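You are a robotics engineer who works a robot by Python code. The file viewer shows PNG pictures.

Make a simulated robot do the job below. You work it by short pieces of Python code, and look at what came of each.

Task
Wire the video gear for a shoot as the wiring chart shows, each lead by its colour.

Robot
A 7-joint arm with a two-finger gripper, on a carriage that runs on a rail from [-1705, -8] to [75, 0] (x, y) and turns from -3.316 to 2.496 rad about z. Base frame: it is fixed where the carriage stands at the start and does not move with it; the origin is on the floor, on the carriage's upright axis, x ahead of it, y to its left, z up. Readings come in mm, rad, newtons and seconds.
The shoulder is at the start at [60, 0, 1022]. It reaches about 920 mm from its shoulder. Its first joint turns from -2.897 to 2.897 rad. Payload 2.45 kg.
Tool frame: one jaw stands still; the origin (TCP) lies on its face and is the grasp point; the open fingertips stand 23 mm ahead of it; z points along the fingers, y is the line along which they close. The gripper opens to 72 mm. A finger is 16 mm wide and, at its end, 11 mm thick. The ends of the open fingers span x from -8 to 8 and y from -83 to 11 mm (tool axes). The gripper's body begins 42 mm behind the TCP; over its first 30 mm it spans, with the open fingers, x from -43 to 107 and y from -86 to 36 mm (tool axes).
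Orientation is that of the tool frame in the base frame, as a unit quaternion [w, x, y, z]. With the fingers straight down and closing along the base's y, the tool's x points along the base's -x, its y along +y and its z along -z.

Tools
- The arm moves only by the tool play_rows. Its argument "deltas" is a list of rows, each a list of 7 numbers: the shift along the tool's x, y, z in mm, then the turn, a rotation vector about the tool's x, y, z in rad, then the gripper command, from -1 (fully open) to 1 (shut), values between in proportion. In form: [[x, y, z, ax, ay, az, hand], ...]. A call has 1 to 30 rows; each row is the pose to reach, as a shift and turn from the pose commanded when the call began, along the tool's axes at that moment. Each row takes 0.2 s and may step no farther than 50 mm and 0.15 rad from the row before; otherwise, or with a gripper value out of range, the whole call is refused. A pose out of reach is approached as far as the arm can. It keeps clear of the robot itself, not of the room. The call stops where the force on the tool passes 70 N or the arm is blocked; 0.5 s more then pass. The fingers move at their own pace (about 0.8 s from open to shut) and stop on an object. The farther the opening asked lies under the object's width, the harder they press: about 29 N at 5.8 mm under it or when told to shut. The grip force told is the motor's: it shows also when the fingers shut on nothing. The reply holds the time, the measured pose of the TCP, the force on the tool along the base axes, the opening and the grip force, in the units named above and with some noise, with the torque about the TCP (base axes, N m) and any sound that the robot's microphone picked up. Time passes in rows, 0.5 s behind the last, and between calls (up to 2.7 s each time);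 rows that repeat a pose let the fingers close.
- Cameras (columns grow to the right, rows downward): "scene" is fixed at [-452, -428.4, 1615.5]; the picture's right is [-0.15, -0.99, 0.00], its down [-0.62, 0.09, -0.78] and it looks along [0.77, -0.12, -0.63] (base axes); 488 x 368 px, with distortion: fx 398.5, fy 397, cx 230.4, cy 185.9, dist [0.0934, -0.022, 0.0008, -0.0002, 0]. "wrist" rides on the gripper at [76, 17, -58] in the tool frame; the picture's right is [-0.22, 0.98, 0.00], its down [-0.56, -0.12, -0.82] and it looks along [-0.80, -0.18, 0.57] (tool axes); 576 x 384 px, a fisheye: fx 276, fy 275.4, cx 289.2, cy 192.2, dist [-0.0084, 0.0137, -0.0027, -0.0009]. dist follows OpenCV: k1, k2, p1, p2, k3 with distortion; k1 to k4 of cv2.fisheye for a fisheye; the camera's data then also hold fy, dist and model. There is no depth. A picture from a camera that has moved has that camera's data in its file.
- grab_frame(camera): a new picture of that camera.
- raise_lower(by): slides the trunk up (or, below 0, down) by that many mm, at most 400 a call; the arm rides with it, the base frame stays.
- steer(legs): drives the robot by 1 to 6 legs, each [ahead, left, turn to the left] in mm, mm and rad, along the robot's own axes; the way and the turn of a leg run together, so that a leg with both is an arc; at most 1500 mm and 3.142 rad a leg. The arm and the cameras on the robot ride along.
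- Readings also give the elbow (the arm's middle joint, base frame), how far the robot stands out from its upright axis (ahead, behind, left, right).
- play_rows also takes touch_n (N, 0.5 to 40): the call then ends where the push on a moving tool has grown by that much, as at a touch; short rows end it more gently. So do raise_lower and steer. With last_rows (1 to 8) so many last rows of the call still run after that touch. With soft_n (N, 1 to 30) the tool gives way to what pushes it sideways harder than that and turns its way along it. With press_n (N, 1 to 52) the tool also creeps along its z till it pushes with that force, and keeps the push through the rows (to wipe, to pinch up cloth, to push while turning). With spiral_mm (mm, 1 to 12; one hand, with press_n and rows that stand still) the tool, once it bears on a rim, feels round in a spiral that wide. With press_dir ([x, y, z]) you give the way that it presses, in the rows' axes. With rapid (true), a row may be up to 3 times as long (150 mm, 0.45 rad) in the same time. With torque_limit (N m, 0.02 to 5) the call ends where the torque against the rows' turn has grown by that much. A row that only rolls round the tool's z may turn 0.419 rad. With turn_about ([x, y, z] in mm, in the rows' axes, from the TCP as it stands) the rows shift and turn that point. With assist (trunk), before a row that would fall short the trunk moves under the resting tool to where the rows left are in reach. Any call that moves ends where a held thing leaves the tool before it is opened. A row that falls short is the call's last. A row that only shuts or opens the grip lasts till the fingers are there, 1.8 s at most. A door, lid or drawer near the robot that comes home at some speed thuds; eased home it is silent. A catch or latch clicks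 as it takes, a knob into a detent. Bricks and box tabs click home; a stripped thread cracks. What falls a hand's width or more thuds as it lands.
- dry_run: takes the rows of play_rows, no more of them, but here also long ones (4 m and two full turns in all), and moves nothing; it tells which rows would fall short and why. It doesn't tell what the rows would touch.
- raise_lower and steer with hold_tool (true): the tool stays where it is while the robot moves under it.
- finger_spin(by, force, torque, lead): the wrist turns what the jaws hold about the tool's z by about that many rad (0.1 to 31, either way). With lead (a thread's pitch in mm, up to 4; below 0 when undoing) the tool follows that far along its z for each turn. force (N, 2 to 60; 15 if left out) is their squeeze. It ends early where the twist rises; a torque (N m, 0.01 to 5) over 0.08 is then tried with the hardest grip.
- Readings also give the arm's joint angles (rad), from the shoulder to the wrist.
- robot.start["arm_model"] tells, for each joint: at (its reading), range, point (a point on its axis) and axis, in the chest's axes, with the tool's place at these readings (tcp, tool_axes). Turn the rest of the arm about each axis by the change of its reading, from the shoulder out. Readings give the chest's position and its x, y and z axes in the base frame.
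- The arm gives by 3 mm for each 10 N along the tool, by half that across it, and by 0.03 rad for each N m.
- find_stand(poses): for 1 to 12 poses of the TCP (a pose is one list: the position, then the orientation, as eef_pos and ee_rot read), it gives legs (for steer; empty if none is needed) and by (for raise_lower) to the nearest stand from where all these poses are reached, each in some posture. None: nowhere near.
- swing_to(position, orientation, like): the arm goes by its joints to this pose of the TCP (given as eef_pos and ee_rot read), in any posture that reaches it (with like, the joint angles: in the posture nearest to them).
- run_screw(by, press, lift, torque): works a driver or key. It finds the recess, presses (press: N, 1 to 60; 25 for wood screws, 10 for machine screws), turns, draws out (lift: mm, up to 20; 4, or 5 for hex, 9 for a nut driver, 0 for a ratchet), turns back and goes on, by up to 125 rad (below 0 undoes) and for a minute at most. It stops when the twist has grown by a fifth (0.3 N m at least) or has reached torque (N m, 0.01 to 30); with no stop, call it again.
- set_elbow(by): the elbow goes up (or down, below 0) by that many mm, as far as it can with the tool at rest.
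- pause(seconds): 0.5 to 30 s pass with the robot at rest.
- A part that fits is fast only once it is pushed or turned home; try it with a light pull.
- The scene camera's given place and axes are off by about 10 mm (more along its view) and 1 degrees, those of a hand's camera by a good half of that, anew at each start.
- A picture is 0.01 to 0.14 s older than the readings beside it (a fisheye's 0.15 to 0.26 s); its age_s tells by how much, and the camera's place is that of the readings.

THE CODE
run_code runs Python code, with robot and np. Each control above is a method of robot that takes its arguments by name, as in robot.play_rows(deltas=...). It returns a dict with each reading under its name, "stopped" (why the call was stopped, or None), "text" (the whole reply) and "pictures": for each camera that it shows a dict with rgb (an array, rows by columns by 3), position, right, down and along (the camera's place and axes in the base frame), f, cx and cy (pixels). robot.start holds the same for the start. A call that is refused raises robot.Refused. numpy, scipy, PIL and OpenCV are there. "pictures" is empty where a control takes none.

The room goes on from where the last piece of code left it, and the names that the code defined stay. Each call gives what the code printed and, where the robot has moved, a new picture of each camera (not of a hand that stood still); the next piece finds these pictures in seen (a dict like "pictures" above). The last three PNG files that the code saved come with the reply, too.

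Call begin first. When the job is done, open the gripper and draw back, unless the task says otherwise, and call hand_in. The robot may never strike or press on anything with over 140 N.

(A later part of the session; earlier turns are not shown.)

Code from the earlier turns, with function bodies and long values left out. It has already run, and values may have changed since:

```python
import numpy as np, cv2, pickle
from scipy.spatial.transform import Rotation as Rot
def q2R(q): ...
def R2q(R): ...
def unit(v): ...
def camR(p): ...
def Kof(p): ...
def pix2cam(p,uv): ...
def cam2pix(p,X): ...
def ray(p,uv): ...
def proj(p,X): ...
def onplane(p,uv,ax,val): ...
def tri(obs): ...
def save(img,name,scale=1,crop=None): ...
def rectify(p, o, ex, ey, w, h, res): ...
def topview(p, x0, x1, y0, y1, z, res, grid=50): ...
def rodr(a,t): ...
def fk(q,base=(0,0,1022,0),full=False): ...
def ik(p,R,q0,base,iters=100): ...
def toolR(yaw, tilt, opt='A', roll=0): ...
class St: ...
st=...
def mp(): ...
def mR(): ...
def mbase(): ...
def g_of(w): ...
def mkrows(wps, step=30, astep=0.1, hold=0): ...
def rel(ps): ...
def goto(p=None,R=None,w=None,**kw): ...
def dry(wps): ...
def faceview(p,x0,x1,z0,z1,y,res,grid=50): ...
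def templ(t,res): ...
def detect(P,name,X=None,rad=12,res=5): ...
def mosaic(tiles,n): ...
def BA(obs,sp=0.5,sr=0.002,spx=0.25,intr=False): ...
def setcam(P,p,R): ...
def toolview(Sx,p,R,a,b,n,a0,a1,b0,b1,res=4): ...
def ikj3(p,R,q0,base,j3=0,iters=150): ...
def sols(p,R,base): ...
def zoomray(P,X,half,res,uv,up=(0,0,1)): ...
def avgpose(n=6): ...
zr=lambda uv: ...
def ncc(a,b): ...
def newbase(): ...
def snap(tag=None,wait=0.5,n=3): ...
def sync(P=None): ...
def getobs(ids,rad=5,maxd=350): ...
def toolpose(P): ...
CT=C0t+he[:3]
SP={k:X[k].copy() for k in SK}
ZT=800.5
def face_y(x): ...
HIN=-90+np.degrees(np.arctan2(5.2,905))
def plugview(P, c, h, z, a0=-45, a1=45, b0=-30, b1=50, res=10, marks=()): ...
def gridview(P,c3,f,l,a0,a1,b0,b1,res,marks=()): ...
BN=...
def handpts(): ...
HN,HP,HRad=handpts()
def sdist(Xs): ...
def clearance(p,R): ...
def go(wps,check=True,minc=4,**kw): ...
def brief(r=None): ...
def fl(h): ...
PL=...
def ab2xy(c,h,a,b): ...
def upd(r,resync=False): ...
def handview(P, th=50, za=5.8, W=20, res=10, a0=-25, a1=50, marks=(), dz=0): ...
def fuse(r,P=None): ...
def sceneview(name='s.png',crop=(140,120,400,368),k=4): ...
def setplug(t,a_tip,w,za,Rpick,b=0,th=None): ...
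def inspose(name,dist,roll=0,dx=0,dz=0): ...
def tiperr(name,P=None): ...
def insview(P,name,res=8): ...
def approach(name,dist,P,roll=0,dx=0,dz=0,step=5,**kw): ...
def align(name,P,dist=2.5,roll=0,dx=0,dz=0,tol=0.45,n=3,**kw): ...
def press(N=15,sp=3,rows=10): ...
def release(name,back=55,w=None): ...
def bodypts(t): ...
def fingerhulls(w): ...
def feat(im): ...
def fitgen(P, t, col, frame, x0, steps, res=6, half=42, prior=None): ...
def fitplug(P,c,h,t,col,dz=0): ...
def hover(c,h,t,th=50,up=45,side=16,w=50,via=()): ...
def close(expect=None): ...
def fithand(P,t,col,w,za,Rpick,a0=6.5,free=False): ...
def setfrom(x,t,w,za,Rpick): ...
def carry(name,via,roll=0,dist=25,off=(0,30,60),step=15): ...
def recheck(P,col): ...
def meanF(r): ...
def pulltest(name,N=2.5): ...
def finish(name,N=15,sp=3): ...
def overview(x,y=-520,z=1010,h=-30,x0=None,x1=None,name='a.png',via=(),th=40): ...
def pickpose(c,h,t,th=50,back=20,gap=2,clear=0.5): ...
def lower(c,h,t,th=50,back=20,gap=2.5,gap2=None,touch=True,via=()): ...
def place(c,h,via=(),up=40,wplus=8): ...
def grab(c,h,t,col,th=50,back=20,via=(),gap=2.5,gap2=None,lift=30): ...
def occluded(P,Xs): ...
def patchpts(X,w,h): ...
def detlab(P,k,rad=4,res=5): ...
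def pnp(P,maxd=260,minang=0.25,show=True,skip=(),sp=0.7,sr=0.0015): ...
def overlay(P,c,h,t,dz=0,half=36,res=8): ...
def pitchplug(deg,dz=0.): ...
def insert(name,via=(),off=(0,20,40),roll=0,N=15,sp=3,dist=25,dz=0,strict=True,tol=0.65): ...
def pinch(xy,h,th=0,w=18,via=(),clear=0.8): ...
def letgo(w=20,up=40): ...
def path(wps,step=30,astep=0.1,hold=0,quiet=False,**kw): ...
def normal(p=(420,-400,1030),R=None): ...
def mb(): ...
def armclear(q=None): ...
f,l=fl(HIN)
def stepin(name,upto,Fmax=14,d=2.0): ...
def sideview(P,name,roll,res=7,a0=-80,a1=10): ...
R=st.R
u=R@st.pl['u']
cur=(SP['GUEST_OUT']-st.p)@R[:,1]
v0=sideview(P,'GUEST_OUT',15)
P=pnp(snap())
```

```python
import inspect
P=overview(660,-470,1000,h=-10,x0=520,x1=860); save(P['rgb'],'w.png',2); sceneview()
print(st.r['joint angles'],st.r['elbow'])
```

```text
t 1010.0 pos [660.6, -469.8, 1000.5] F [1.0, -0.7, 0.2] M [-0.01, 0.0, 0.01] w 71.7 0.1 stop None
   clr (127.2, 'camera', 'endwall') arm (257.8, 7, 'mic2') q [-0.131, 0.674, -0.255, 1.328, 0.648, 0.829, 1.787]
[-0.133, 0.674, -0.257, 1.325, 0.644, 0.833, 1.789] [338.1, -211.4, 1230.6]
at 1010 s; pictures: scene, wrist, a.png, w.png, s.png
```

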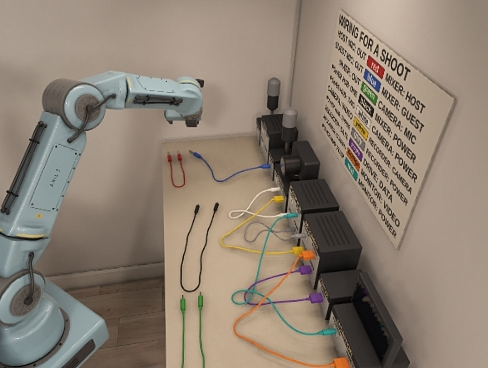

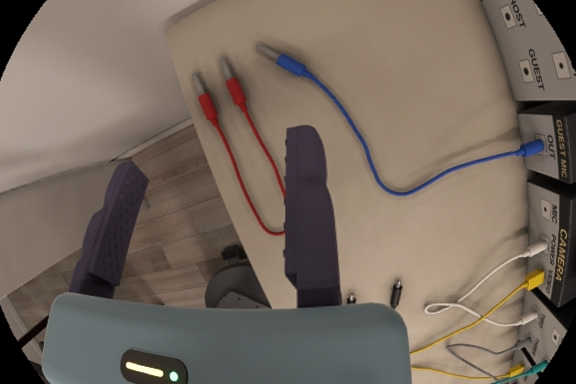

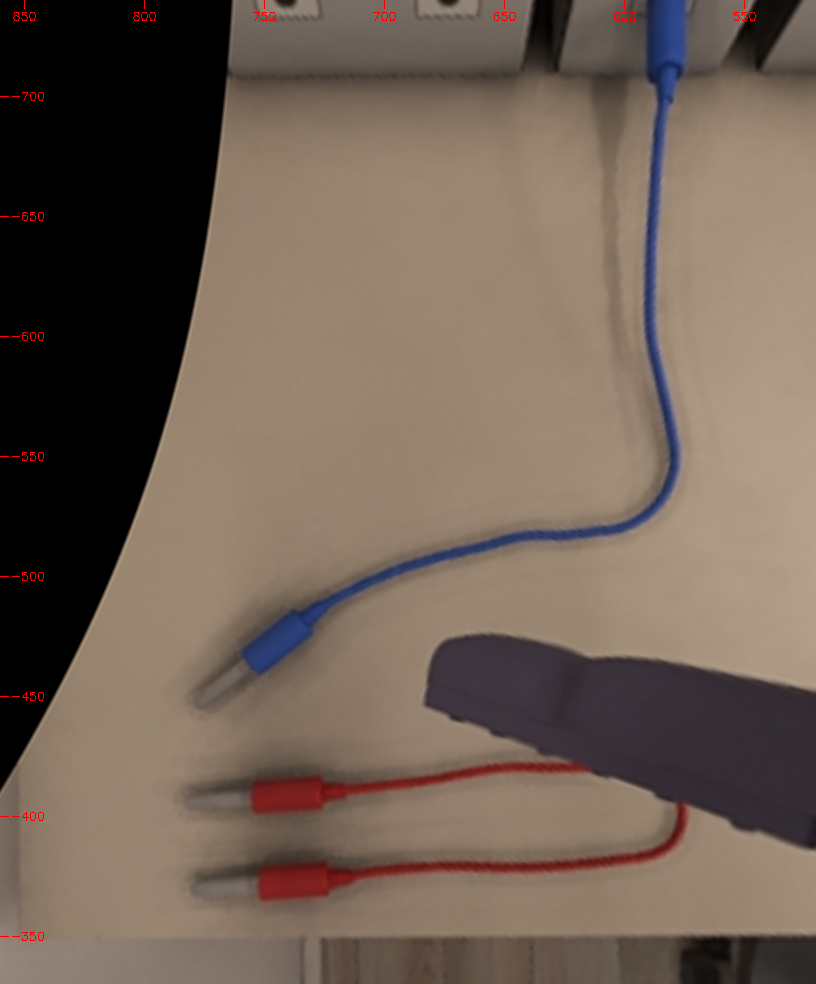

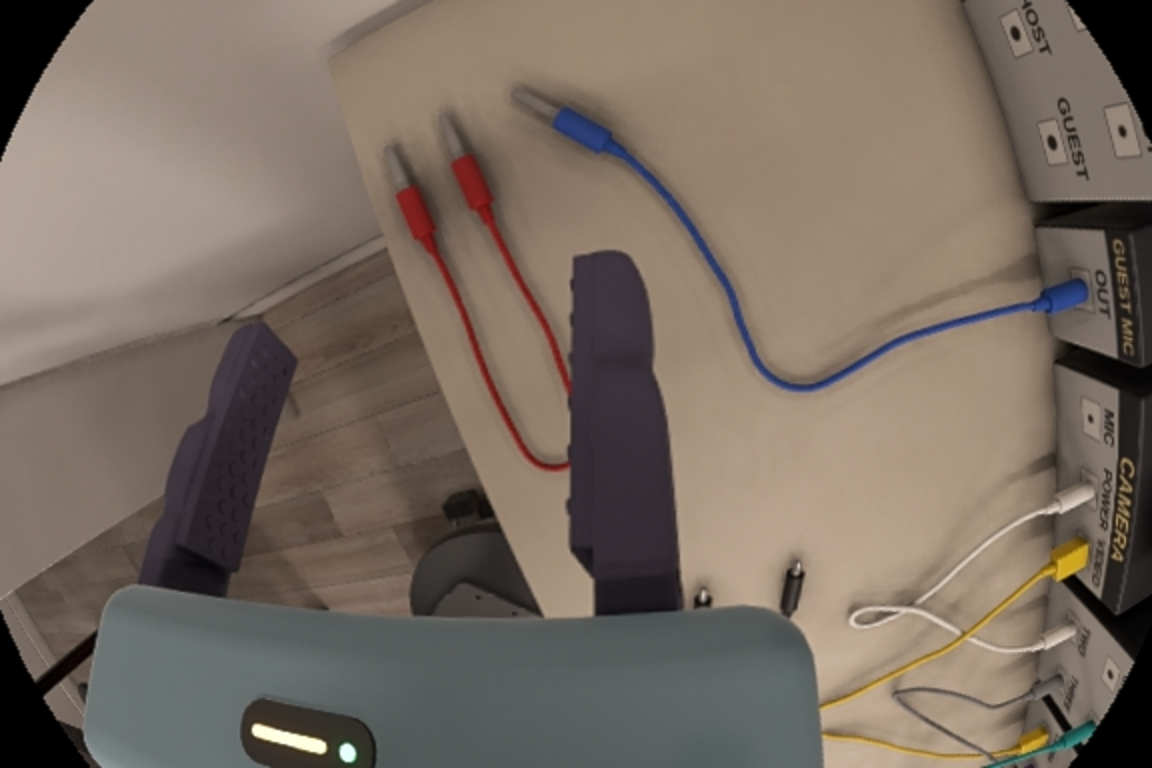

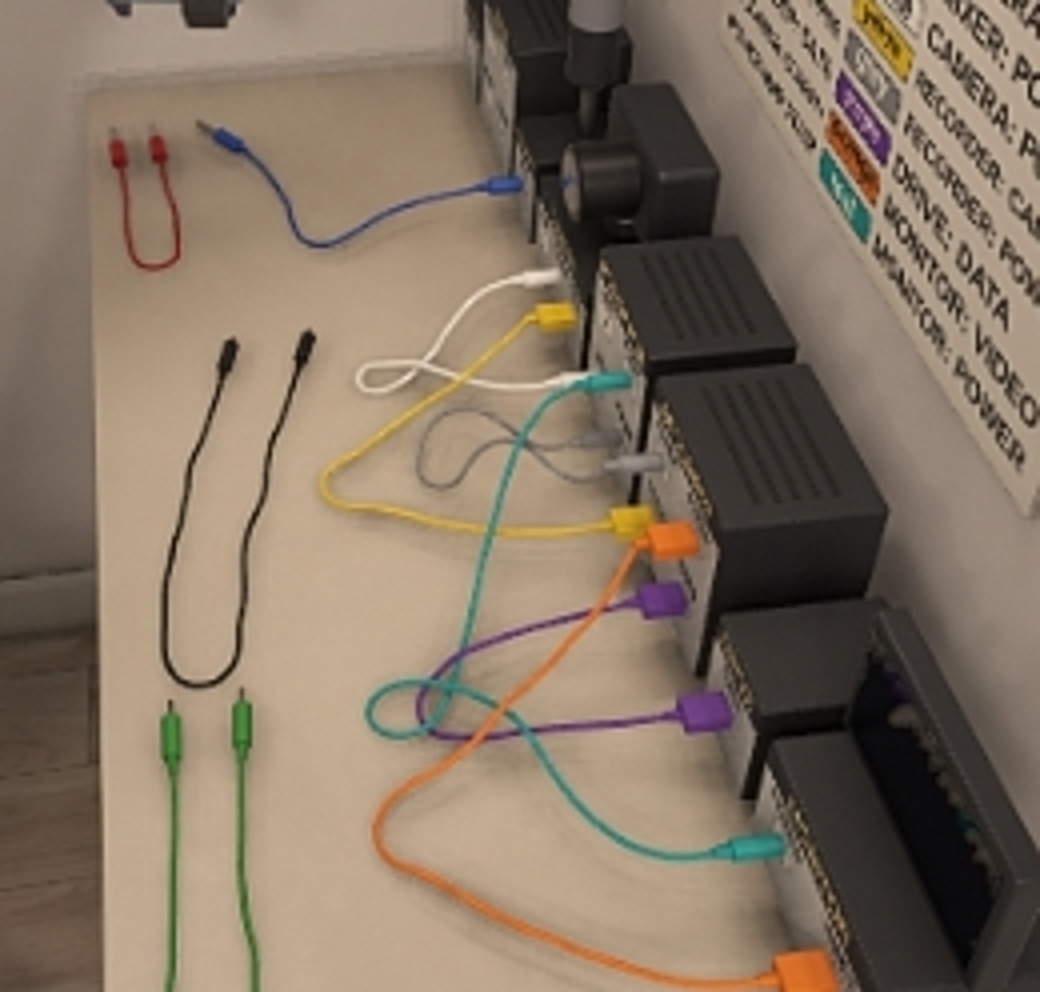

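```python
c=np.array([740,-409.]);h=3
P=hover(c,h,'J'); c,h,im=fitplug(P,c,h,'J','red')
save(np.hstack([cv2.resize(im,(700,700)),cv2.resize(plugview(P,c,h,ZT+6.7,-45,55,-50,50,7),(700,700))]),'a.png')
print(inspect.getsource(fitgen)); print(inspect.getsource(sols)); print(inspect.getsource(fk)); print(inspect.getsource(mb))
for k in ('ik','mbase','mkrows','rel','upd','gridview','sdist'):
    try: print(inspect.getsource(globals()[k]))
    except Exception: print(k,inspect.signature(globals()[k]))
```

```text
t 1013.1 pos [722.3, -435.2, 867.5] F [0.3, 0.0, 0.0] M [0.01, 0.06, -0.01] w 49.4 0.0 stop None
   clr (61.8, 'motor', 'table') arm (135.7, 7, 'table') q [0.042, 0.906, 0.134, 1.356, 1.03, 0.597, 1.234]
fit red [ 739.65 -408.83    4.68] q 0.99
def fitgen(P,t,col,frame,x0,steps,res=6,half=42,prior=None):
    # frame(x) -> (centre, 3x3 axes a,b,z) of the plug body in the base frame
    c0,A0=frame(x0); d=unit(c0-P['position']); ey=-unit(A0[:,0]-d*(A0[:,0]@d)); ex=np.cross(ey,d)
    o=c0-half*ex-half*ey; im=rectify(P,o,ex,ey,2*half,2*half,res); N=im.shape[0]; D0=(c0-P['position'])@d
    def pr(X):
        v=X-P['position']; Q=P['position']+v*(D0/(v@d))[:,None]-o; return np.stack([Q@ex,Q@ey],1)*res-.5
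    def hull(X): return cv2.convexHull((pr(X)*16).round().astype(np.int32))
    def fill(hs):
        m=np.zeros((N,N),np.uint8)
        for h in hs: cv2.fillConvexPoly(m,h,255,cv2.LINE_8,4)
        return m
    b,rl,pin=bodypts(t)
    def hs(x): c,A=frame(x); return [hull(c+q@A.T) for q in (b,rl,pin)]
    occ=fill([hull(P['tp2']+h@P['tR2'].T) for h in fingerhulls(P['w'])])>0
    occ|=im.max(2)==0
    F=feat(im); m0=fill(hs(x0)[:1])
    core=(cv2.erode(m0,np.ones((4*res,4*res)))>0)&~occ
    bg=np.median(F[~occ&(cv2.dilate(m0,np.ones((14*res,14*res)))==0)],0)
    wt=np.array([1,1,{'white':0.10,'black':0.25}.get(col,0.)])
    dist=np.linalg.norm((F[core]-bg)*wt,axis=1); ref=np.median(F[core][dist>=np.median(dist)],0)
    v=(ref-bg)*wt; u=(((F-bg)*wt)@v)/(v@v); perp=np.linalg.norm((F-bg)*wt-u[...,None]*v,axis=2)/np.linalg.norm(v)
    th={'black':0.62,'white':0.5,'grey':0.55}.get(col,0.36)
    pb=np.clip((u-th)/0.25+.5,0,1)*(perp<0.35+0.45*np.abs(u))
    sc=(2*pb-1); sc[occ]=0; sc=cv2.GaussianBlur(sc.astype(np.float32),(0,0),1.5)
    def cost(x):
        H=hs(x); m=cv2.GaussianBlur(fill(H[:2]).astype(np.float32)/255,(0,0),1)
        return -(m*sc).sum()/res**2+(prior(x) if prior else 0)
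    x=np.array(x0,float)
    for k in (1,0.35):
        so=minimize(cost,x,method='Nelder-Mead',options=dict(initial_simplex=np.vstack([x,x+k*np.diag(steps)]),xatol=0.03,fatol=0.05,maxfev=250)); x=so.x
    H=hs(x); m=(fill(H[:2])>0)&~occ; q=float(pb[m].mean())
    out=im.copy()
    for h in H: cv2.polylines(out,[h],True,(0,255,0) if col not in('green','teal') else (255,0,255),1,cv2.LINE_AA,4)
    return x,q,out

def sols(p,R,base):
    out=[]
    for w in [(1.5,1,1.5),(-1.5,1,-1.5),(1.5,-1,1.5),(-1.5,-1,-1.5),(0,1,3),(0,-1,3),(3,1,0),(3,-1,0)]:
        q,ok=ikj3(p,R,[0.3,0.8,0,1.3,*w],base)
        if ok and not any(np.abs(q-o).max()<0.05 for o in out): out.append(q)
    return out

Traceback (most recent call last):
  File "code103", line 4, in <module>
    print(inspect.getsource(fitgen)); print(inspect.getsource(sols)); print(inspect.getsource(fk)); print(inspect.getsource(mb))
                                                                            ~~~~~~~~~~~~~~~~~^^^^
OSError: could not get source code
at 1014 s; pictures: scene, wrist, a.png
```

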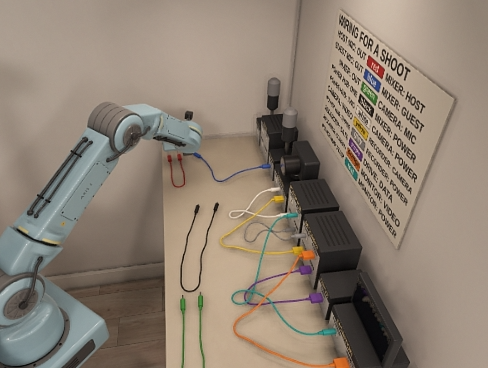

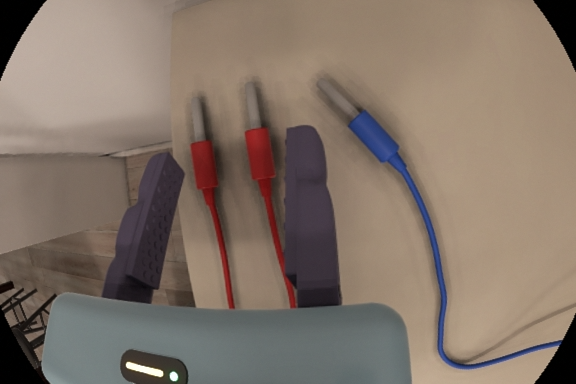

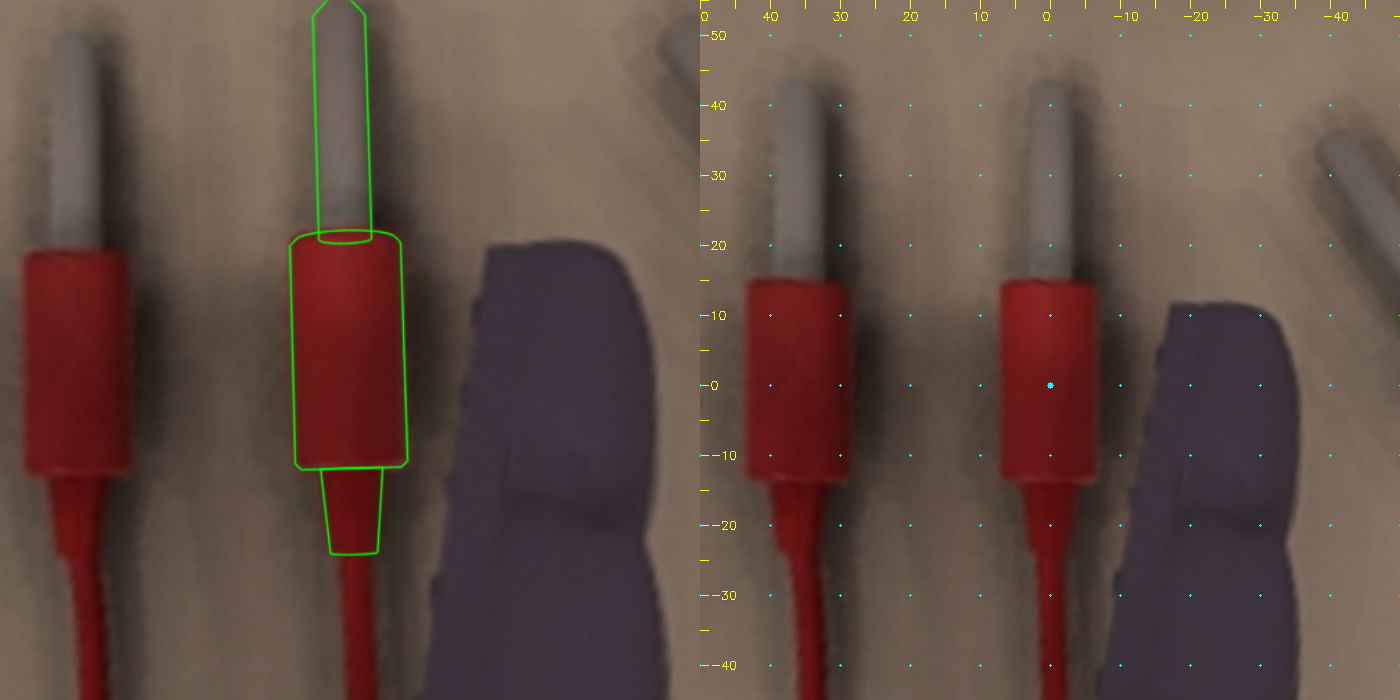

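```python
credp,hredp=c.copy(),h
print(HN,BN)
print(robot.start['arm_model'])
print(mb(),mbase())
def mock(th,back,w,za=6.7,t='J'):
    Rp=toolR(0,th,'B'); setplug(t,back+PL[t]['pin'],w,za,Rp)
for th in (45,50,55):
  back=27.6+16*np.cos(np.radians(th))
  mock(th,back,6)
  for roll in (70,75,80,85):
    p,R=inspose('HOST_OUT',-16,roll); W=p-R[:,2]*181.6
    print(th,roll,'clr',clearance(p,R),'wrist',W.round(),'hd',np.hypot(W[0]-71.6,W[1]-0.8).round(1))
```

```text
['body', 'body', 'body', 'body', 'body', 'body', 'body', 'body', 'body', 'body', 'body', 'body', 'body', 'body', 'body', 'body', 'body', 'body', 'body', 'body', 'body', 'body', 'body', 'body', 'motor', 'motor', 'motor', 'motor', 'motor', 'motor', 'flange', 'flange', 'flange', 'flange', 'flange', 'flange', 'flange', 'flange', 'flange', 'flange', 'flange', 'flange', 'flange', 'flange', 'flange', 'flange', 'flange', 'flange', 'flange', 'flange', 'flange', 'flange', 'flange', 'flange', 'flange', 'flange', 'camera', 'wrist', 'wrist2'] ['host', 'mixer', 'guest', 'cam', 'lens', 'cambody', 'hub', 'rec', 'drive', 'mon', 'screen', 'mic1', 'mic2', 'wall', 'endwall', 'table']
{'at': [0.94352, -0.31905, -0.93585, 1.94447, -0.76533, 1.67342, -2.31448], 'range': [[-2.86234, 2.86234], [-1.46608, 2.05949], [-2.56563, 2.56563], [0.03491, 2.56563], [-2.86234, 2.86234], [-2.86234, 2.86234], [-3.00197, 3.00197]], 'point': [[60.0, 0.0, -168.4], [60.0, 0.0, 0.0], [37.6, 30.9, 115.6], [-27.0, 67.5, 392.5], [-62.1, -35.7, 411.0], [-113.2, -246.6, 372.7], [-113.2, -246.6, 302.7]], 'axis': [[0.0, 0.0, -1.0], [0.8096, 0.587, 0.0], [-0.1841, 0.2539, 0.9496], [0.9289, -0.2708, 0.2525], [-0.2319, -0.9571, -0.1735], [0.6373, -0.5863, -0.5001], [0.0002, 0.0001, -1.0]], 'slides': [False, False, False, False, False, False, False], 'tcp': [-113.2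, -246.6, 191.1], 'tool_axes': [[-1.0, 0.0002, -0.0002], [0.0002, 1.0, 0.0001], [0.0002, 0.0001, -1.0]]}
[71.6, 0.8, 938.5, -0.7449] [71.7, 0.5, 938.5, np.float64(-0.7449390087313866)]
plug tilt 45.0 tip [45.33 -3.   66.85]
45 70 clr (11.8, 'body', 'table') wrist [ 676. -519.  885.] hd 797.2
45 75 clr (8.4, 'body', 'table') wrist [ 672. -519.  873.] hd 794.5
45 80 clr (5.1, 'body', 'table') wrist [ 670. -519.  861.] hd 792.7
45 85 clr (-7.0, 'wrist', 'table') wrist [ 669. -519.  848.] hd 791.7
plug tilt 50.0 tip [40.64 -3.   70.54]
50 70 clr (10.1, 'body', 'table') wrist [ 688. -507.  881.] hd 798.8
50 75 clr (7.1, 'body', 'table') wrist [ 685. -507.  870.] hd 796.3
50 80 clr (3.2, 'wrist', 'table') wrist [ 682. -507.  859.] hd 794.6
50 85 clr (-8.1, 'wrist', 'table') wrist [ 681. -507.  847.] hd 793.7
plug tilt 55.0 tip [35.68 -3.   73.69]
55 70 clr (8.3, 'body', 'table') wrist [ 701. -497.  876.] hd 802.2
55 75 clr (5.7, 'body', 'table') wrist [ 698. -497.  866.] hd 800.0
55 80 clr (0.8, 'wrist', 'table') wrist [ 696. -497.  856.] hd 798.5
55 85 clr (-9.3, 'wrist', 'table') wrist [ 695. -497.  846.] hd 797.7
at 1014 s; pictures: none, as the robot has not moved
```

```python
PL['Jr']=dict(W=6.4,H=13.4,L=27.6,pin=29.8)
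c,h=credp,hredp
lower(c,h,'Jr',th=45,back=42,gap=2.5,gap2=3)
P=snap(); c2,h2,im=fitplug(P,c,h,'J','red')
save(np.hstack([cv2.resize(im,(700,700)),cv2.resize(plugview(P,c2,h2,ZT+6.7,-50,30,-40,40,9),(700,700))]),'a.png')
ff,ll=fl(h2); d=P['tp2']+P['tR2']@np.array([-8,0,23.])-np.r_[c2,ZT]; print('low corner rel. plug',d@ff,d@ll,d[2])
```

```text
touch True corner z 799.97 err a,b,z [-0.09 -0.56 -0.52] F [-0.3, 0.5, 1.2] w 11.6 (102.2, 7, 'table')
fit red [ 738.71 -409.82    4.35] q 0.99
low corner rel. plug -27.194173650960295 -4.937781962440757 -0.42057651950119634
at 1020 s; pictures: scene, wrist, a.png
```

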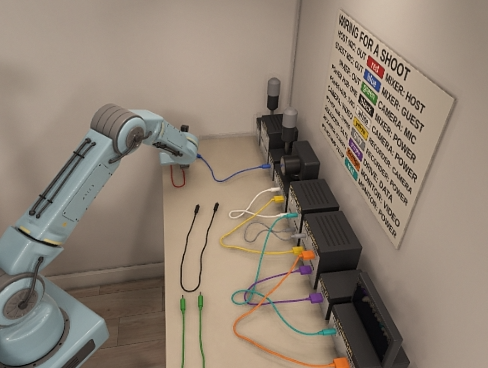

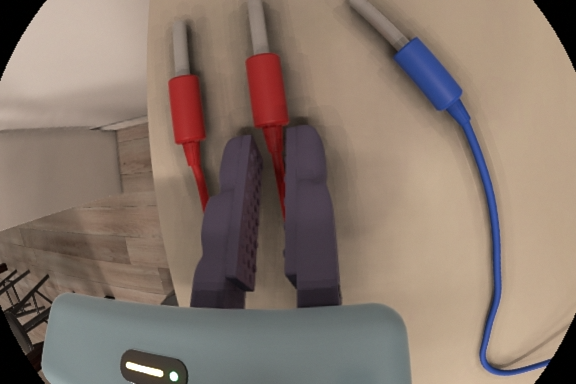

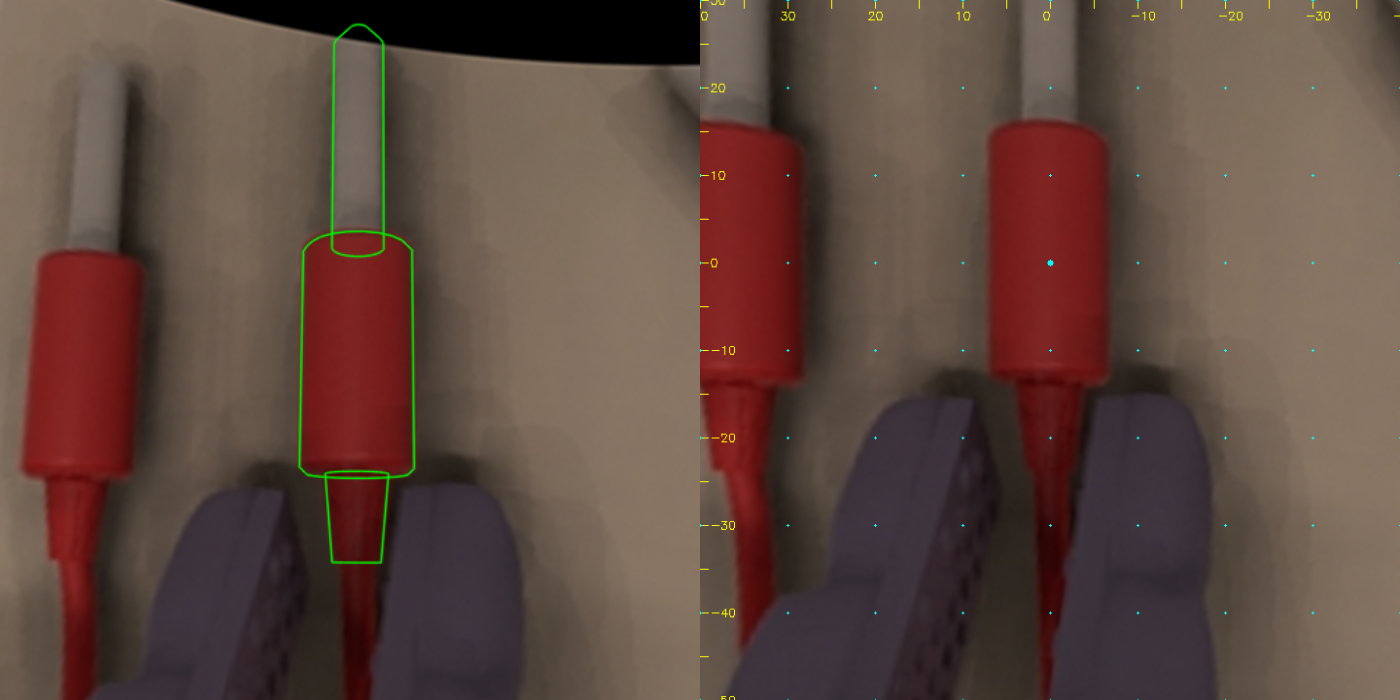

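```python
sync(P); go([(st.p+ff*2.4+ll*2.0+[0,0,0.5],st.R)],step=1,hold=2,quiet=True,check=False)
r=close(); Pk=snap()
c3,h3,im=fitplug(Pk,c2,h2,'J','red')
d=Pk['tp2']+Pk['tR2']@np.array([-8,0,23.])-np.r_[c3,ZT]; print('low corner rel. plug',d@ff,d@ll,d[2])
save(np.hstack([cv2.resize(im,(700,700)),cv2.resize(plugview(Pk,c3,h3,ZT+6.7,-50,30,-40,40,9),(700,700))]),'a.png')
```

```text
closed w 6.6 28.2 F [-0.4, -0.7, 0.5]
fit red [ 740.03 -409.43    4.87] q 1.0
low corner rel. plug -25.637944172779477 -2.720817460583818 0.14521920636502728
at 1024 s; pictures: scene, wrist, a.png
```

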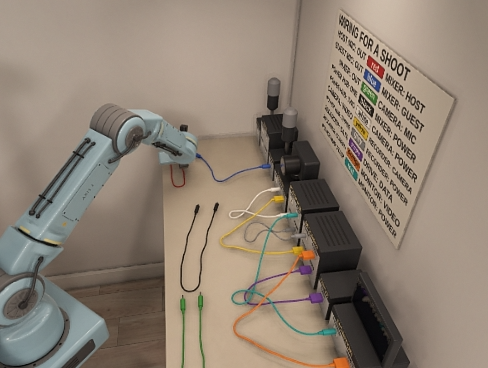

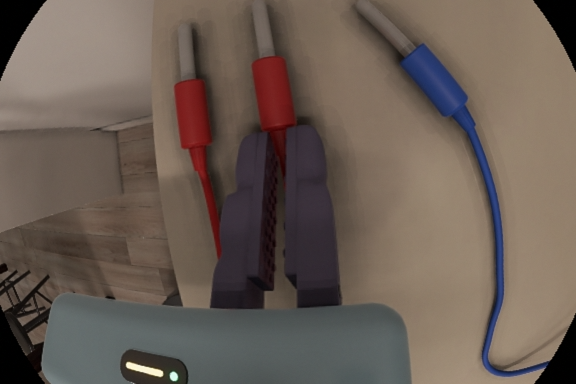

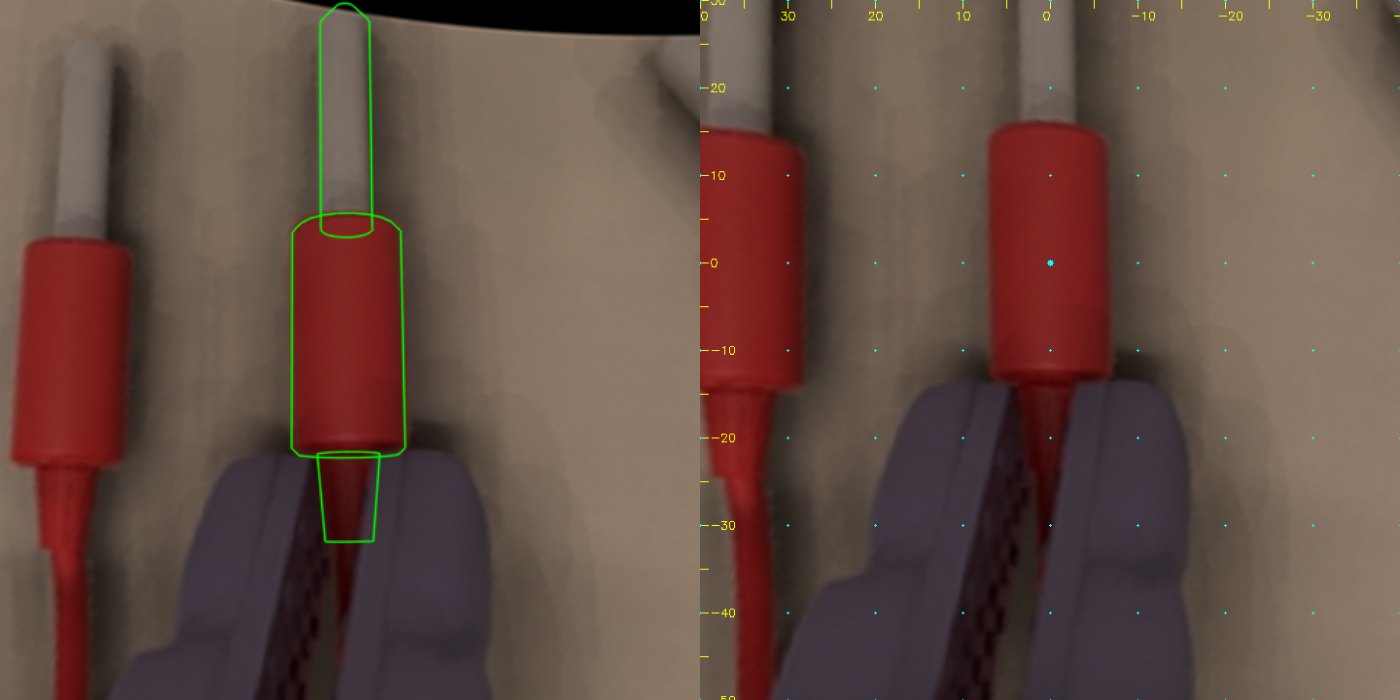

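```python
sync(); go([(st.p+[0,0,30],st.R)],step=6,quiet=True,check=False)
P=snap(); w=P['w']; za=6.7
x0,im0=fithand(Pk,'J','red',w,za,Pk['tR2'],a0=25.6)
x,im=fithand(P,'J','red',w,za,Pk['tR2'],a0=25.6); setfrom(x,'J',w,za,Pk['tR2']); st.pl['col']='red'
PkRed=Pk
crop=lambda P: cv2.resize(P['rgb'][0:150,215:335],None,fx=5,fy=5,interpolation=cv2.INTER_CUBIC)
save(np.hstack([crop(Pk),crop(P)]),'a.png')
print(st.pl)
```

```text
in hand a,b,yaw [25.77 -0.9   0.25] q 1.0
in hand a,b,yaw [25.76 -0.93  0.27] q 0.99
plug tilt 45.073544508898166 tip [45.72 -2.43 67.37]
{'t': 'J', 'f': array([0.71, 0.  , 0.71]), 'u': array([ 0.71,  0.  , -0.71]), 'tip': array([45.72, -2.43, 67.37]), 'a': np.float64(69.35539883284407), 'w': 6.6, 'za': 6.7, 'x': array([25.76, -0.93,  0.27]), 'Rpick': array([[ 0.7 ,  0.09,  0.71],
       [ 0.06, -1.  ,  0.06],
       [ 0.71,  0.  , -0.71]]), 'col': 'red'}
at 1026 s; pictures: scene, wrist, a.png
```

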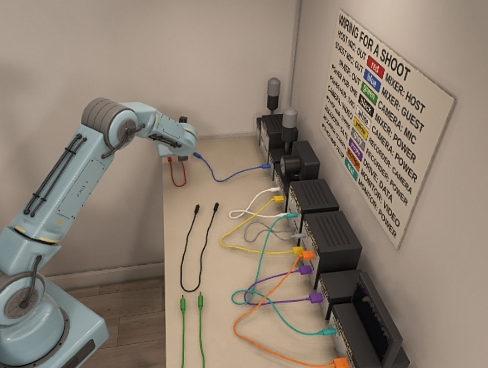

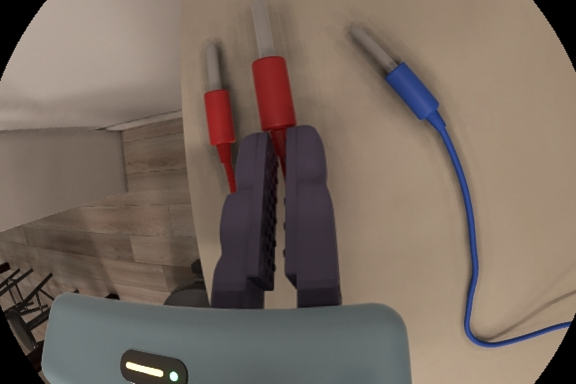

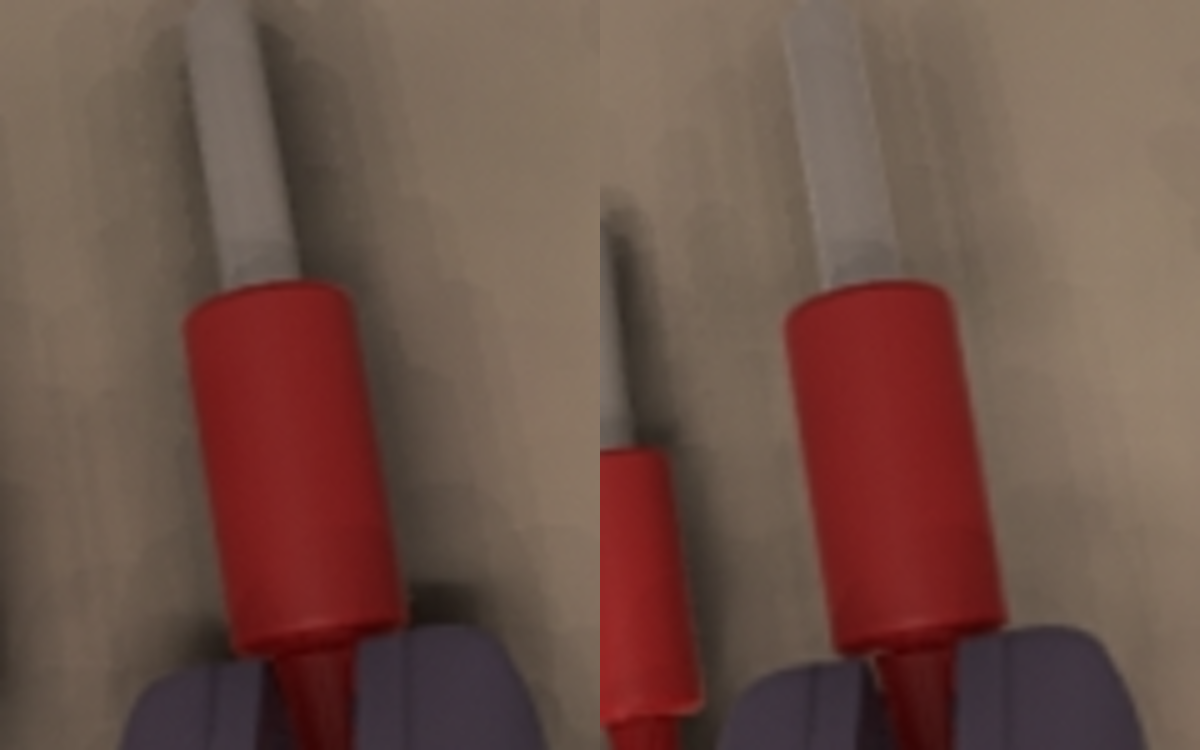

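```python
f,l=fl(HIN)
for zc in (938,900,880):
  b=[71.6,0.8,zc,-0.7449]
  for dist,up in ((60,80),(40,40),(25,0),(3,0),(-10,0),(-16,0)):
    p,R=inspose('HOST_OUT',dist,78); p=p+[0,0,up]; W=p-R[:,2]*181.6
    S=sols(p,R,b)
    print(zc,dist,up,'TCP',p.round(),'clr',clearance(p,R),'W',W.round(),[np.round(s,2).tolist() for s in S][:2])
print(st.r['joint angles'])
print(HP[-3:],HRad[-3:])
```

```text
938 60 80 TCP [ 797. -570.  920.] clr (52.7, 'motor', 'endwall') W [ 671. -442.  946.] [[-0.12, 1.14, 0.0, 0.95, -2.83, 0.46, 0.93], [-0.12, 1.14, 0.0, 0.95, 0.55, -0.46, -1.98]]
938 40 40 TCP [ 797. -590.  880.] clr (46.9, 'body', 'table') W [ 671. -462.  906.] [[-0.09, 1.24, 0.0, 0.84, -2.88, 0.45, 0.98], [-0.09, 1.24, 0.0, 0.84, 0.49, -0.45, -1.93]]
938 25 0 TCP [ 797. -605.  840.] clr (6.9, 'body', 'table') W [ 671. -477.  866.] [[-0.08, 1.35, 0.0, 0.72, -2.91, 0.43, 1.01], [-0.08, 1.35, 0.0, 0.72, 0.45, -0.43, -1.91]]
938 3 0 TCP [ 797. -627.  840.] clr (6.9, 'body', 'table') W [ 671. -499.  866.] [[-0.05, 1.43, 0.0, 0.54, -2.84, 0.31, 0.99], [-0.05, 1.43, 0.0, 0.54, 0.46, -0.31, -2.0]]
938 -10 0 TCP [ 797. -640.  840.] clr (6.9, 'body', 'table') W [ 671. -512.  866.] [[-0.04, 1.52, 0.0, 0.34, -2.62, 0.19, 0.83], [-0.04, 1.52, 0.0, 0.34, 0.61, -0.19, -2.22]]
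938 -16 0 TCP [ 797. -646.  840.] clr (6.9, 'body', 'table') W [ 671. -518.  866.] []
900 60 80 TCP [ 797. -570.  920.] clr (52.7, 'motor', 'endwall') W [ 671. -442.  946.] [[-0.12, 1.09, 0.0, 0.94, -2.74, 0.4, 0.87], [-0.12, 1.09, 0.0, 0.94, 0.6, -0.4, -2.07]]
900 40 40 TCP [ 797. -590.  880.] clr (46.9, 'body', 'table') W [ 671. -462.  906.] [[-0.09, 1.19, 0.0, 0.85, -2.81, 0.4, 0.94], [-0.09, 1.19, 0.0, 0.85, 0.53, -0.4, -2.0]]
900 25 0 TCP [ 797. -605.  840.] clr (6.9, 'body', 'table') W [ 671. -477.  866.] [[-0.08, 1.28, 0.0, 0.75, -2.86, 0.39, 0.98], [-0.08, 1.28, 0.0, 0.75, 0.48, -0.39, -1.96]]
900 3 0 TCP [ 797. -627.  840.] clr (6.9, 'body', 'table') W [ 671. -499.  866.] [[-0.05, 1.36, 0.0, 0.58, -2.79, 0.28, 0.95], [-0.05, 1.36, 0.0, 0.58, 0.5, -0.28, -2.05]]
900 -10 0 TCP [ 797. -640.  840.] clr (6.9, 'body', 'table') W [ 671. -512.  866.] [[-0.04, 1.43, 0.0, 0.43, -2.62, 0.18, 0.82], [-0.04, 1.43, 0.0, 0.42, 0.62, -0.18, -2.23]]
900 -16 0 TCP [ 797. -646.  840.] clr (6.9, 'body', 'table') W [ 671. -518.  866.] [[-0.03, 1.5, 0.0, 0.26, -2.08, 0.1, 0.32], [-0.03, 1.5, 0.0, 0.26, 1.11, -0.1, -2.77]]
880 60 80 TCP [ 797. -570.  920.] clr (52.7, 'motor', 'endwall') W [ 671. -442.  946.] [[-0.12, 1.07, 0.0, 0.92, -2.68, 0.36, 0.82], [-0.12, 1.07, 0.0, 0.92, 0.65, -0.36, -2.14]]
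880 40 40 TCP [ 797. -590.  880.] clr (46.9, 'body', 'table') W [ 671. -462.  906.] [[-0.09, 1.16, 0.0, 0.84, -2.77, 0.37, 0.9], [-0.09, 1.16, 0.0, 0.84, 0.56, -0.36, -2.05]]
880 25 0 TCP [ 797. -605.  840.] clr (6.9, 'body', 'table') W [ 671. -477.  866.] [[-0.08, 1.25, 0.0, 0.76, -2.83, 0.37, 0.96], [-0.08, 1.25, 0.0, 0.76, 0.5, -0.37, -2.0]]
880 3 0 TCP [ 797. -627.  840.] clr (6.9, 'body', 'table') W [ 671. -499.  866.] [[-0.05, 1.33, 0.0, 0.59, -2.74, 0.26, 0.92], [-0.05, 1.33, 0.0, 0.59, 0.53, -0.26, -2.09]]
880 -10 0 TCP [ 797. -640.  840.] clr (6.9, 'body', 'table') W [ 671. -512.  866.] [[-0.04, 1.39, 0.0, 0.44, -2.54, 0.17, 0.76], [-0.04, 1.39, 0.0, 0.44, 0.69, -0.17, -2.3]]
880 -16 0 TCP [ 797. -646.  840.] clr (6.9, 'body', 'table') W [ 671. -518.  866.] [[-0.03, 1.45, 0.0, 0.31, -2.08, 0.1, 0.32], [-0.03, 1.45, 0.0, 0.31, 1.11, -0.1, -2.77]]
[0.017, 0.873, 0.108, 1.44, 0.967, 0.586, 1.269]
[[  85.    18.   -61. ]
 [   0.     0.  -181.6]
 [   0.     0.  -140. ]] [22. 55. 45.]
at 1026 s; pictures: none, as the robot has not moved
```

```python
pk,Rk=PkRed['tp2'].copy(),PkRed['tR2'].copy()
sync(); go([(pk+[0,0,6],Rk)],step=5,quiet=True,check=False); sync()
r=go([(pk+[0,0,-1.5],Rk)],step=1.2,quiet=True,check=False,touch_n=2); print((fuse(r)[0]-pk))
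path([(st.p,st.R,g_of(13))],hold=3,quiet=True)
go([(st.p+st.R[:,1]*2.5+[0,0,1.5]-ff*2,st.R),(st.p+st.R[:,1]*2.5+[0,0,45]-ff*10,st.R),(np.array([620,-400,1010.]),st.R)],step=10,check=False)
b=mb()
print([np.round(s,2).tolist() for s in sols(pk,Rk,b)])
print([np.round(s,2).tolist() for s in sols(st.p,st.R,b)])
# continuity of the flipped branch from the pick to the socket
q=[s for s in sols(pk,Rk,b) if s[5]<0][0]
p1,R1=inspose('HOST_OUT',60,78)
from scipy.spatial.transform import Slerp
sl=Slerp([0,1],Rot.from_matrix([Rk,R1]))
for t in np.linspace(0,1,11):
    p=(pk+[0,0,90])*(1-t)+(p1+[0,0,80])*t; q,ok=ikj3(p,sl(t).as_matrix(),q,b); print(round(t,1),ok,np.round(q,2),clearance(p,sl(t).as_matrix()))
```

```text
[-0.16  1.51 -0.38]
t 1036.9 pos [621.4, -399.3, 1010.3] F [0.5, 0.1, -1.5] M [0.03, 0.0, 0.02] w 12.9 0.0 stop None
   clr (23.9, 'motor', 'table') arm (290.3, 7, 'table') q [0.031, 0.511, 0.0, 1.606, 0.759, 0.82, 1.398]
[[-0.05, 0.92, 0.0, 1.44, 1.14, 0.63, 1.11], [-0.05, 0.92, 0.0, 1.44, -1.68, -0.63, -1.71]]
[[0.03, 0.51, 0.0, 1.61, 0.76, 0.82, 1.39], [0.03, 0.51, 0.0, 1.61, -1.95, -0.82, -1.32]]
0.0 True [-0.05  0.79  0.    1.4  -1.9  -0.71 -1.4 ] (112.7, 'motor', 'table')
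0.1 True [-0.03  0.82  0.    1.4  -1.69 -0.69 -1.44] (103.8, 'motor', 'table')
0.2 True [-0.02  0.84  0.    1.39 -1.47 -0.68 -1.48] (95.7, 'motor', 'table')
0.3 True [-0.01  0.87  0.    1.38 -1.24 -0.67 -1.52] (88.7, 'motor', 'table')
0.4 True [-0.02  0.9   0.    1.36 -1.01 -0.66 -1.55] (83.2, 'motor', 'table')
0.5 True [-0.03  0.93  0.    1.34 -0.78 -0.64 -1.58] (79.5, 'motor', 'table')
0.6 True [-0.04  0.96  0.    1.3  -0.55 -0.63 -1.61] (77.6, 'motor', 'table')
0.7 True [-0.06  1.    0.    1.25 -0.32 -0.6  -1.65] (77.7, 'motor', 'table')
0.8 True [-0.08  1.04  0.    1.18 -0.08 -0.56 -1.7 ] (74.5, 'body', 'endwall')
0.9 True [-0.1   1.08  0.    1.08  0.2  -0.52 -1.8 ] (64.9, 'body', 'endwall')
1.0 True [-0.12  1.14  0.    0.95  0.55 -0.46 -1.98] (52.7, 'motor', 'endwall')
at 1037 s; pictures: scene, wrist
```

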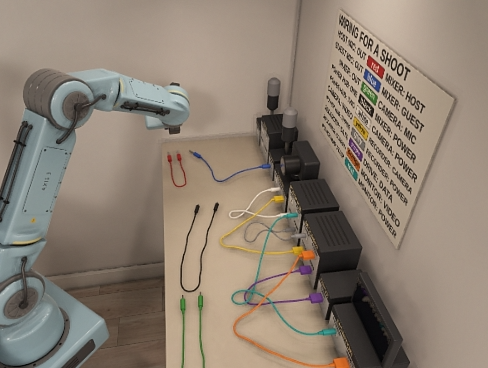

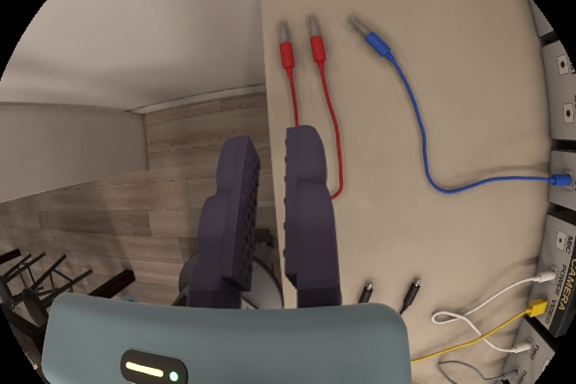

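```python
def flip(p=(520,-380,1040),R=None,sign=-1):
    R=toolR(0,45,'B') if R is None else R
    sync(); go([(p,st.R)],quiet=True)
    q=[s_ for s_ in sols(np.array(p,float),R,mb()) if s_[5]*sign>0][0]; print('like',q)
    r=upd(robot.swing_to(position=[float(v) for v in p],orientation=R2q(R),like=[float(v) for v in q]),True); brief(); print(r['joint angles'],r['elbow'])
flip()
plRed=dict(st.pl)
p1,R1=inspose('HOST_OUT',60,78)
sync(); go([(np.array([720,-480,990.]),sl(0.6).as_matrix()),(p1+[0,0,80],R1)],step=15)
print(st.r['elbow'],st.r['chest position']); sceneview(crop=(60,40,340,260),k=4)
```

```text
like [ 0.14  0.28  0.    1.89 -1.91 -0.81 -1.4 ]
t 1043.5 pos [518.4, -379.6, 1039.4] F [0.9, -0.1, 0.3] M [0.0, 0.01, -0.01] w 12.9 0.1 stop None
[0.14, 0.274, -0.005, 1.895, -1.897, -0.808, -1.414] [209.8, -154.6, 1318.2]
t 1050.9 pos [799.0, -570.3, 916.7] F [0.6, -0.8, 0.0] M [0.03, -0.02, 0.02] w 12.9 0.1 stop None
   clr (52.7, 'motor', 'endwall') arm (94.8, 7, 'table') q [-0.197, 1.154, -0.195, 0.944, 0.485, -0.419, -1.766]
[442.8, -246.6, 1066.7] [71.6, 0.6, 939.2]
at 1051 s; pictures: scene, wrist, s.png
```

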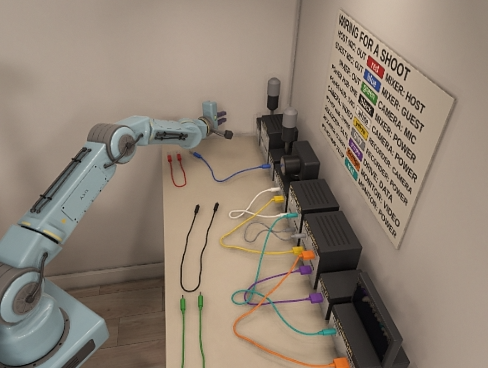

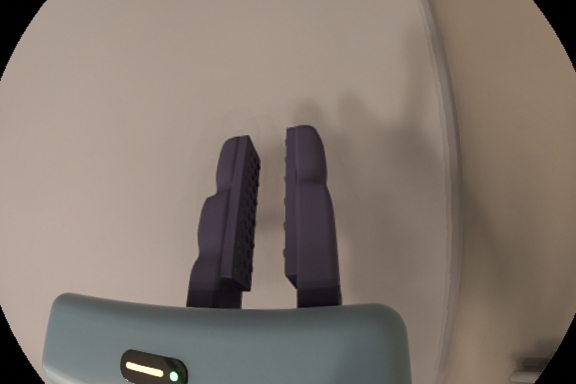

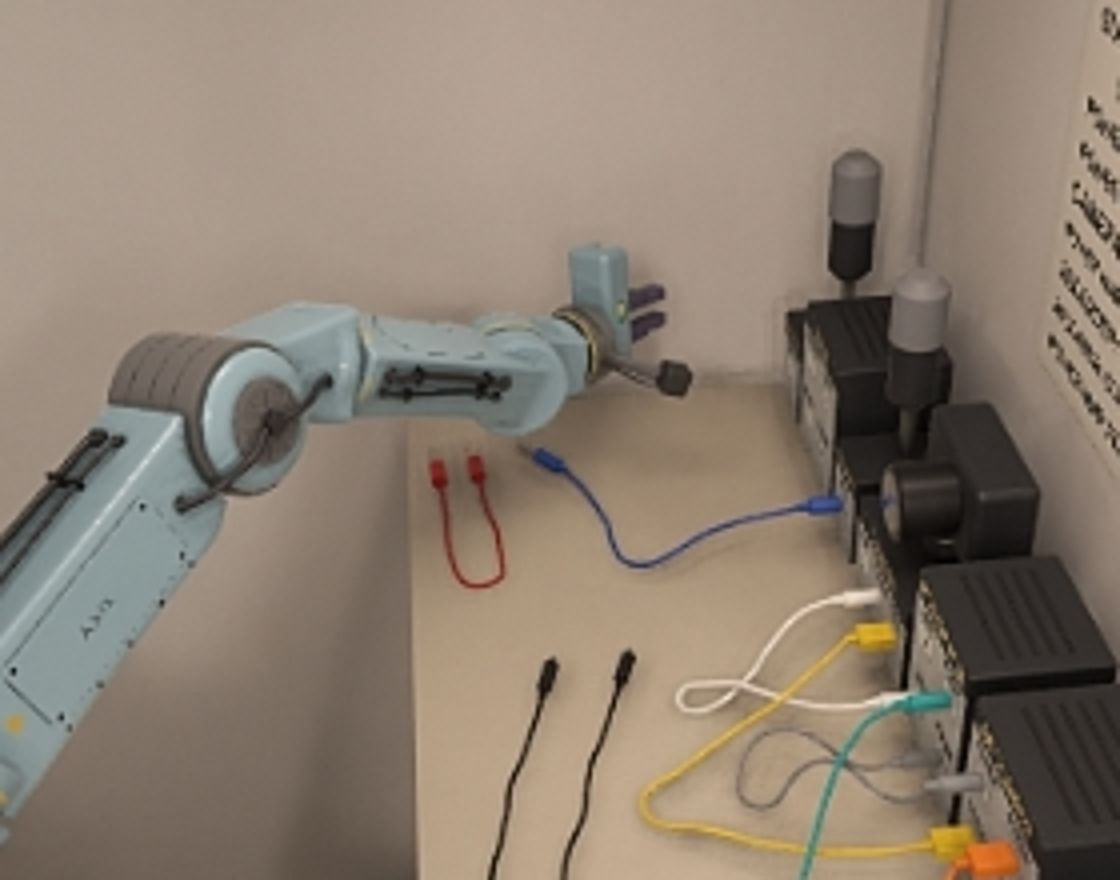

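```python
def sceneavg(n=6):
    ims=[]
    for i in range(n):
        S=dict(robot.grab_frame(camera='scene')['pictures']['scene']); ims.append(S['rgb'].astype(np.float32))
    S['rgb']=np.mean(ims,0).round().astype(np.uint8); return S
def sproj(S,X):
    X=np.atleast_2d(X); A=np.stack([S['right'],S['down'],S['along']]); Y=(X-S['position'])@A.T
    K=np.array([[S['f'],0,S['cx']],[0,S['fy'],S['cy']],[0,0,1.]])
    return cv2.projectPoints(Y,np.zeros(3),np.zeros(3),K,np.array(S['dist'],float))[0][:,0],Y[:,2]
def wristview(k=10,half=45):
    S=sceneavg(); p,R,pts,axs=fk(st.r['joint angles'],mb(),True); W=p-R[:,2]*181.6
    uv,dp=sproj(S,[W,p+R[:,2]*23+R[:,1]*5.5,p+R@CT,W+axs[5]*50,W-axs[5]*50,[W[0],W[1],ZT]])
    u0,v0=(uv[0]+[8-half,-half*0.8]).round().astype(int)
    im=cv2.resize(S['rgb'][v0:v0+int(1.6*half),u0:u0+2*half],None,fx=k,fy=k,interpolation=cv2.INTER_CUBIC)
    q=((uv-[u0,v0]+.5)*k).round().astype(int)
    for i,a in enumerate(q): cv2.circle(im,tuple(int(t) for t in a),4,[(255,0,0),(0,255,0),(0,255,0),(255,255,0),(0,255,255),(255,0,255)][i],-1)
    cv2.circle(im,tuple(int(t) for t in q[0]),int(55/dp[0]*S['f']*k),(255,0,0),1)
    print('W',W,'j6 axis',axs[5],'j5 axis',axs[4]); return im
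save(wristview(),'a.png')
```

```text
W [ 671.36 -442.04  943.34] j6 axis [ 0.97  0.25 -0.04] j5 axis [ 0.65 -0.58 -0.49]
at 1051 s; pictures: a.png
```

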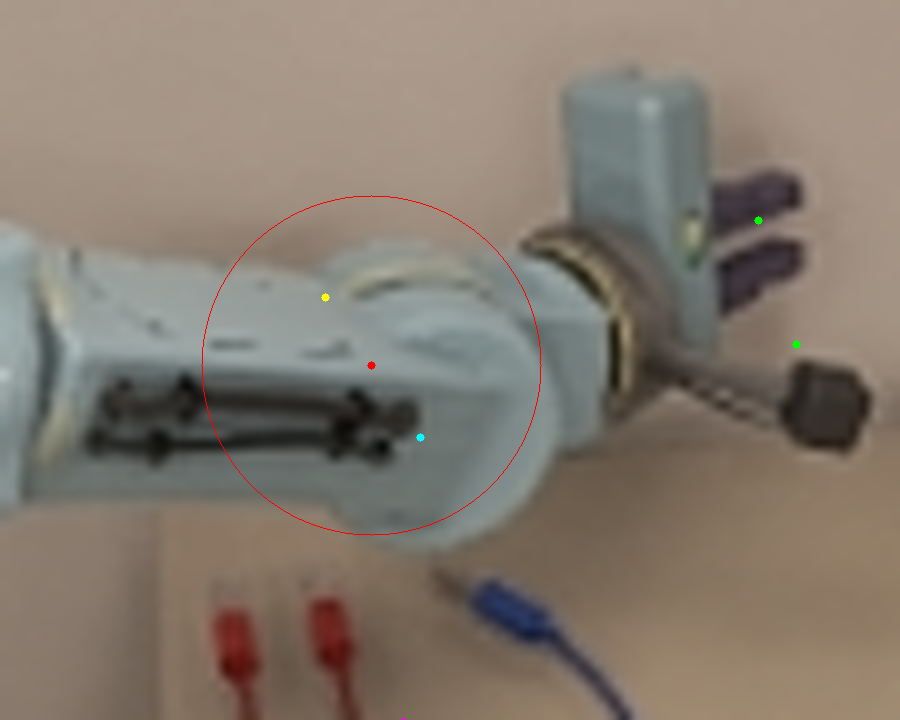

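```python
sync(); go([(st.p+[-40,20,50],st.R)],quiet=True)
hd=0.745+0.0045
r=upd(robot.steer(legs=[[12*np.cos(hd),12*np.sin(hd),0]]),True); print(r['text'])
```

```text
time_s: 1052.4
eef_pos: [758.5, -548.6, 968.7]
ee_rot: [0.201, -0.341, 0.678, -0.619]
ft_force: [-0.1, -0.1, 0.2]
moment: [0.0, -0.01, -0.02]
gripper_width: 12.9
gripper_force: 0.0
joint angles: [-0.169, 0.946, -0.12, 1.227, 0.431, -0.522, -1.742]
elbow: [406.9, -235.6, 1144.8]
trunk travel left (down, up): [-421.0, 169.0]
robot x, y, heading: [73.0, 3.4, -0.745]
stands out: [903.0, 1537.0, 234.0, 1443.0]
chest position: [71.7, 0.5, 938.6]
chest axes: [[0.7351, -0.6779, 0.0], [0.6779, 0.7351, 0.0], [0.0, 0.0, 1.0]]
at 1052 s; pictures: scene, wrist
```

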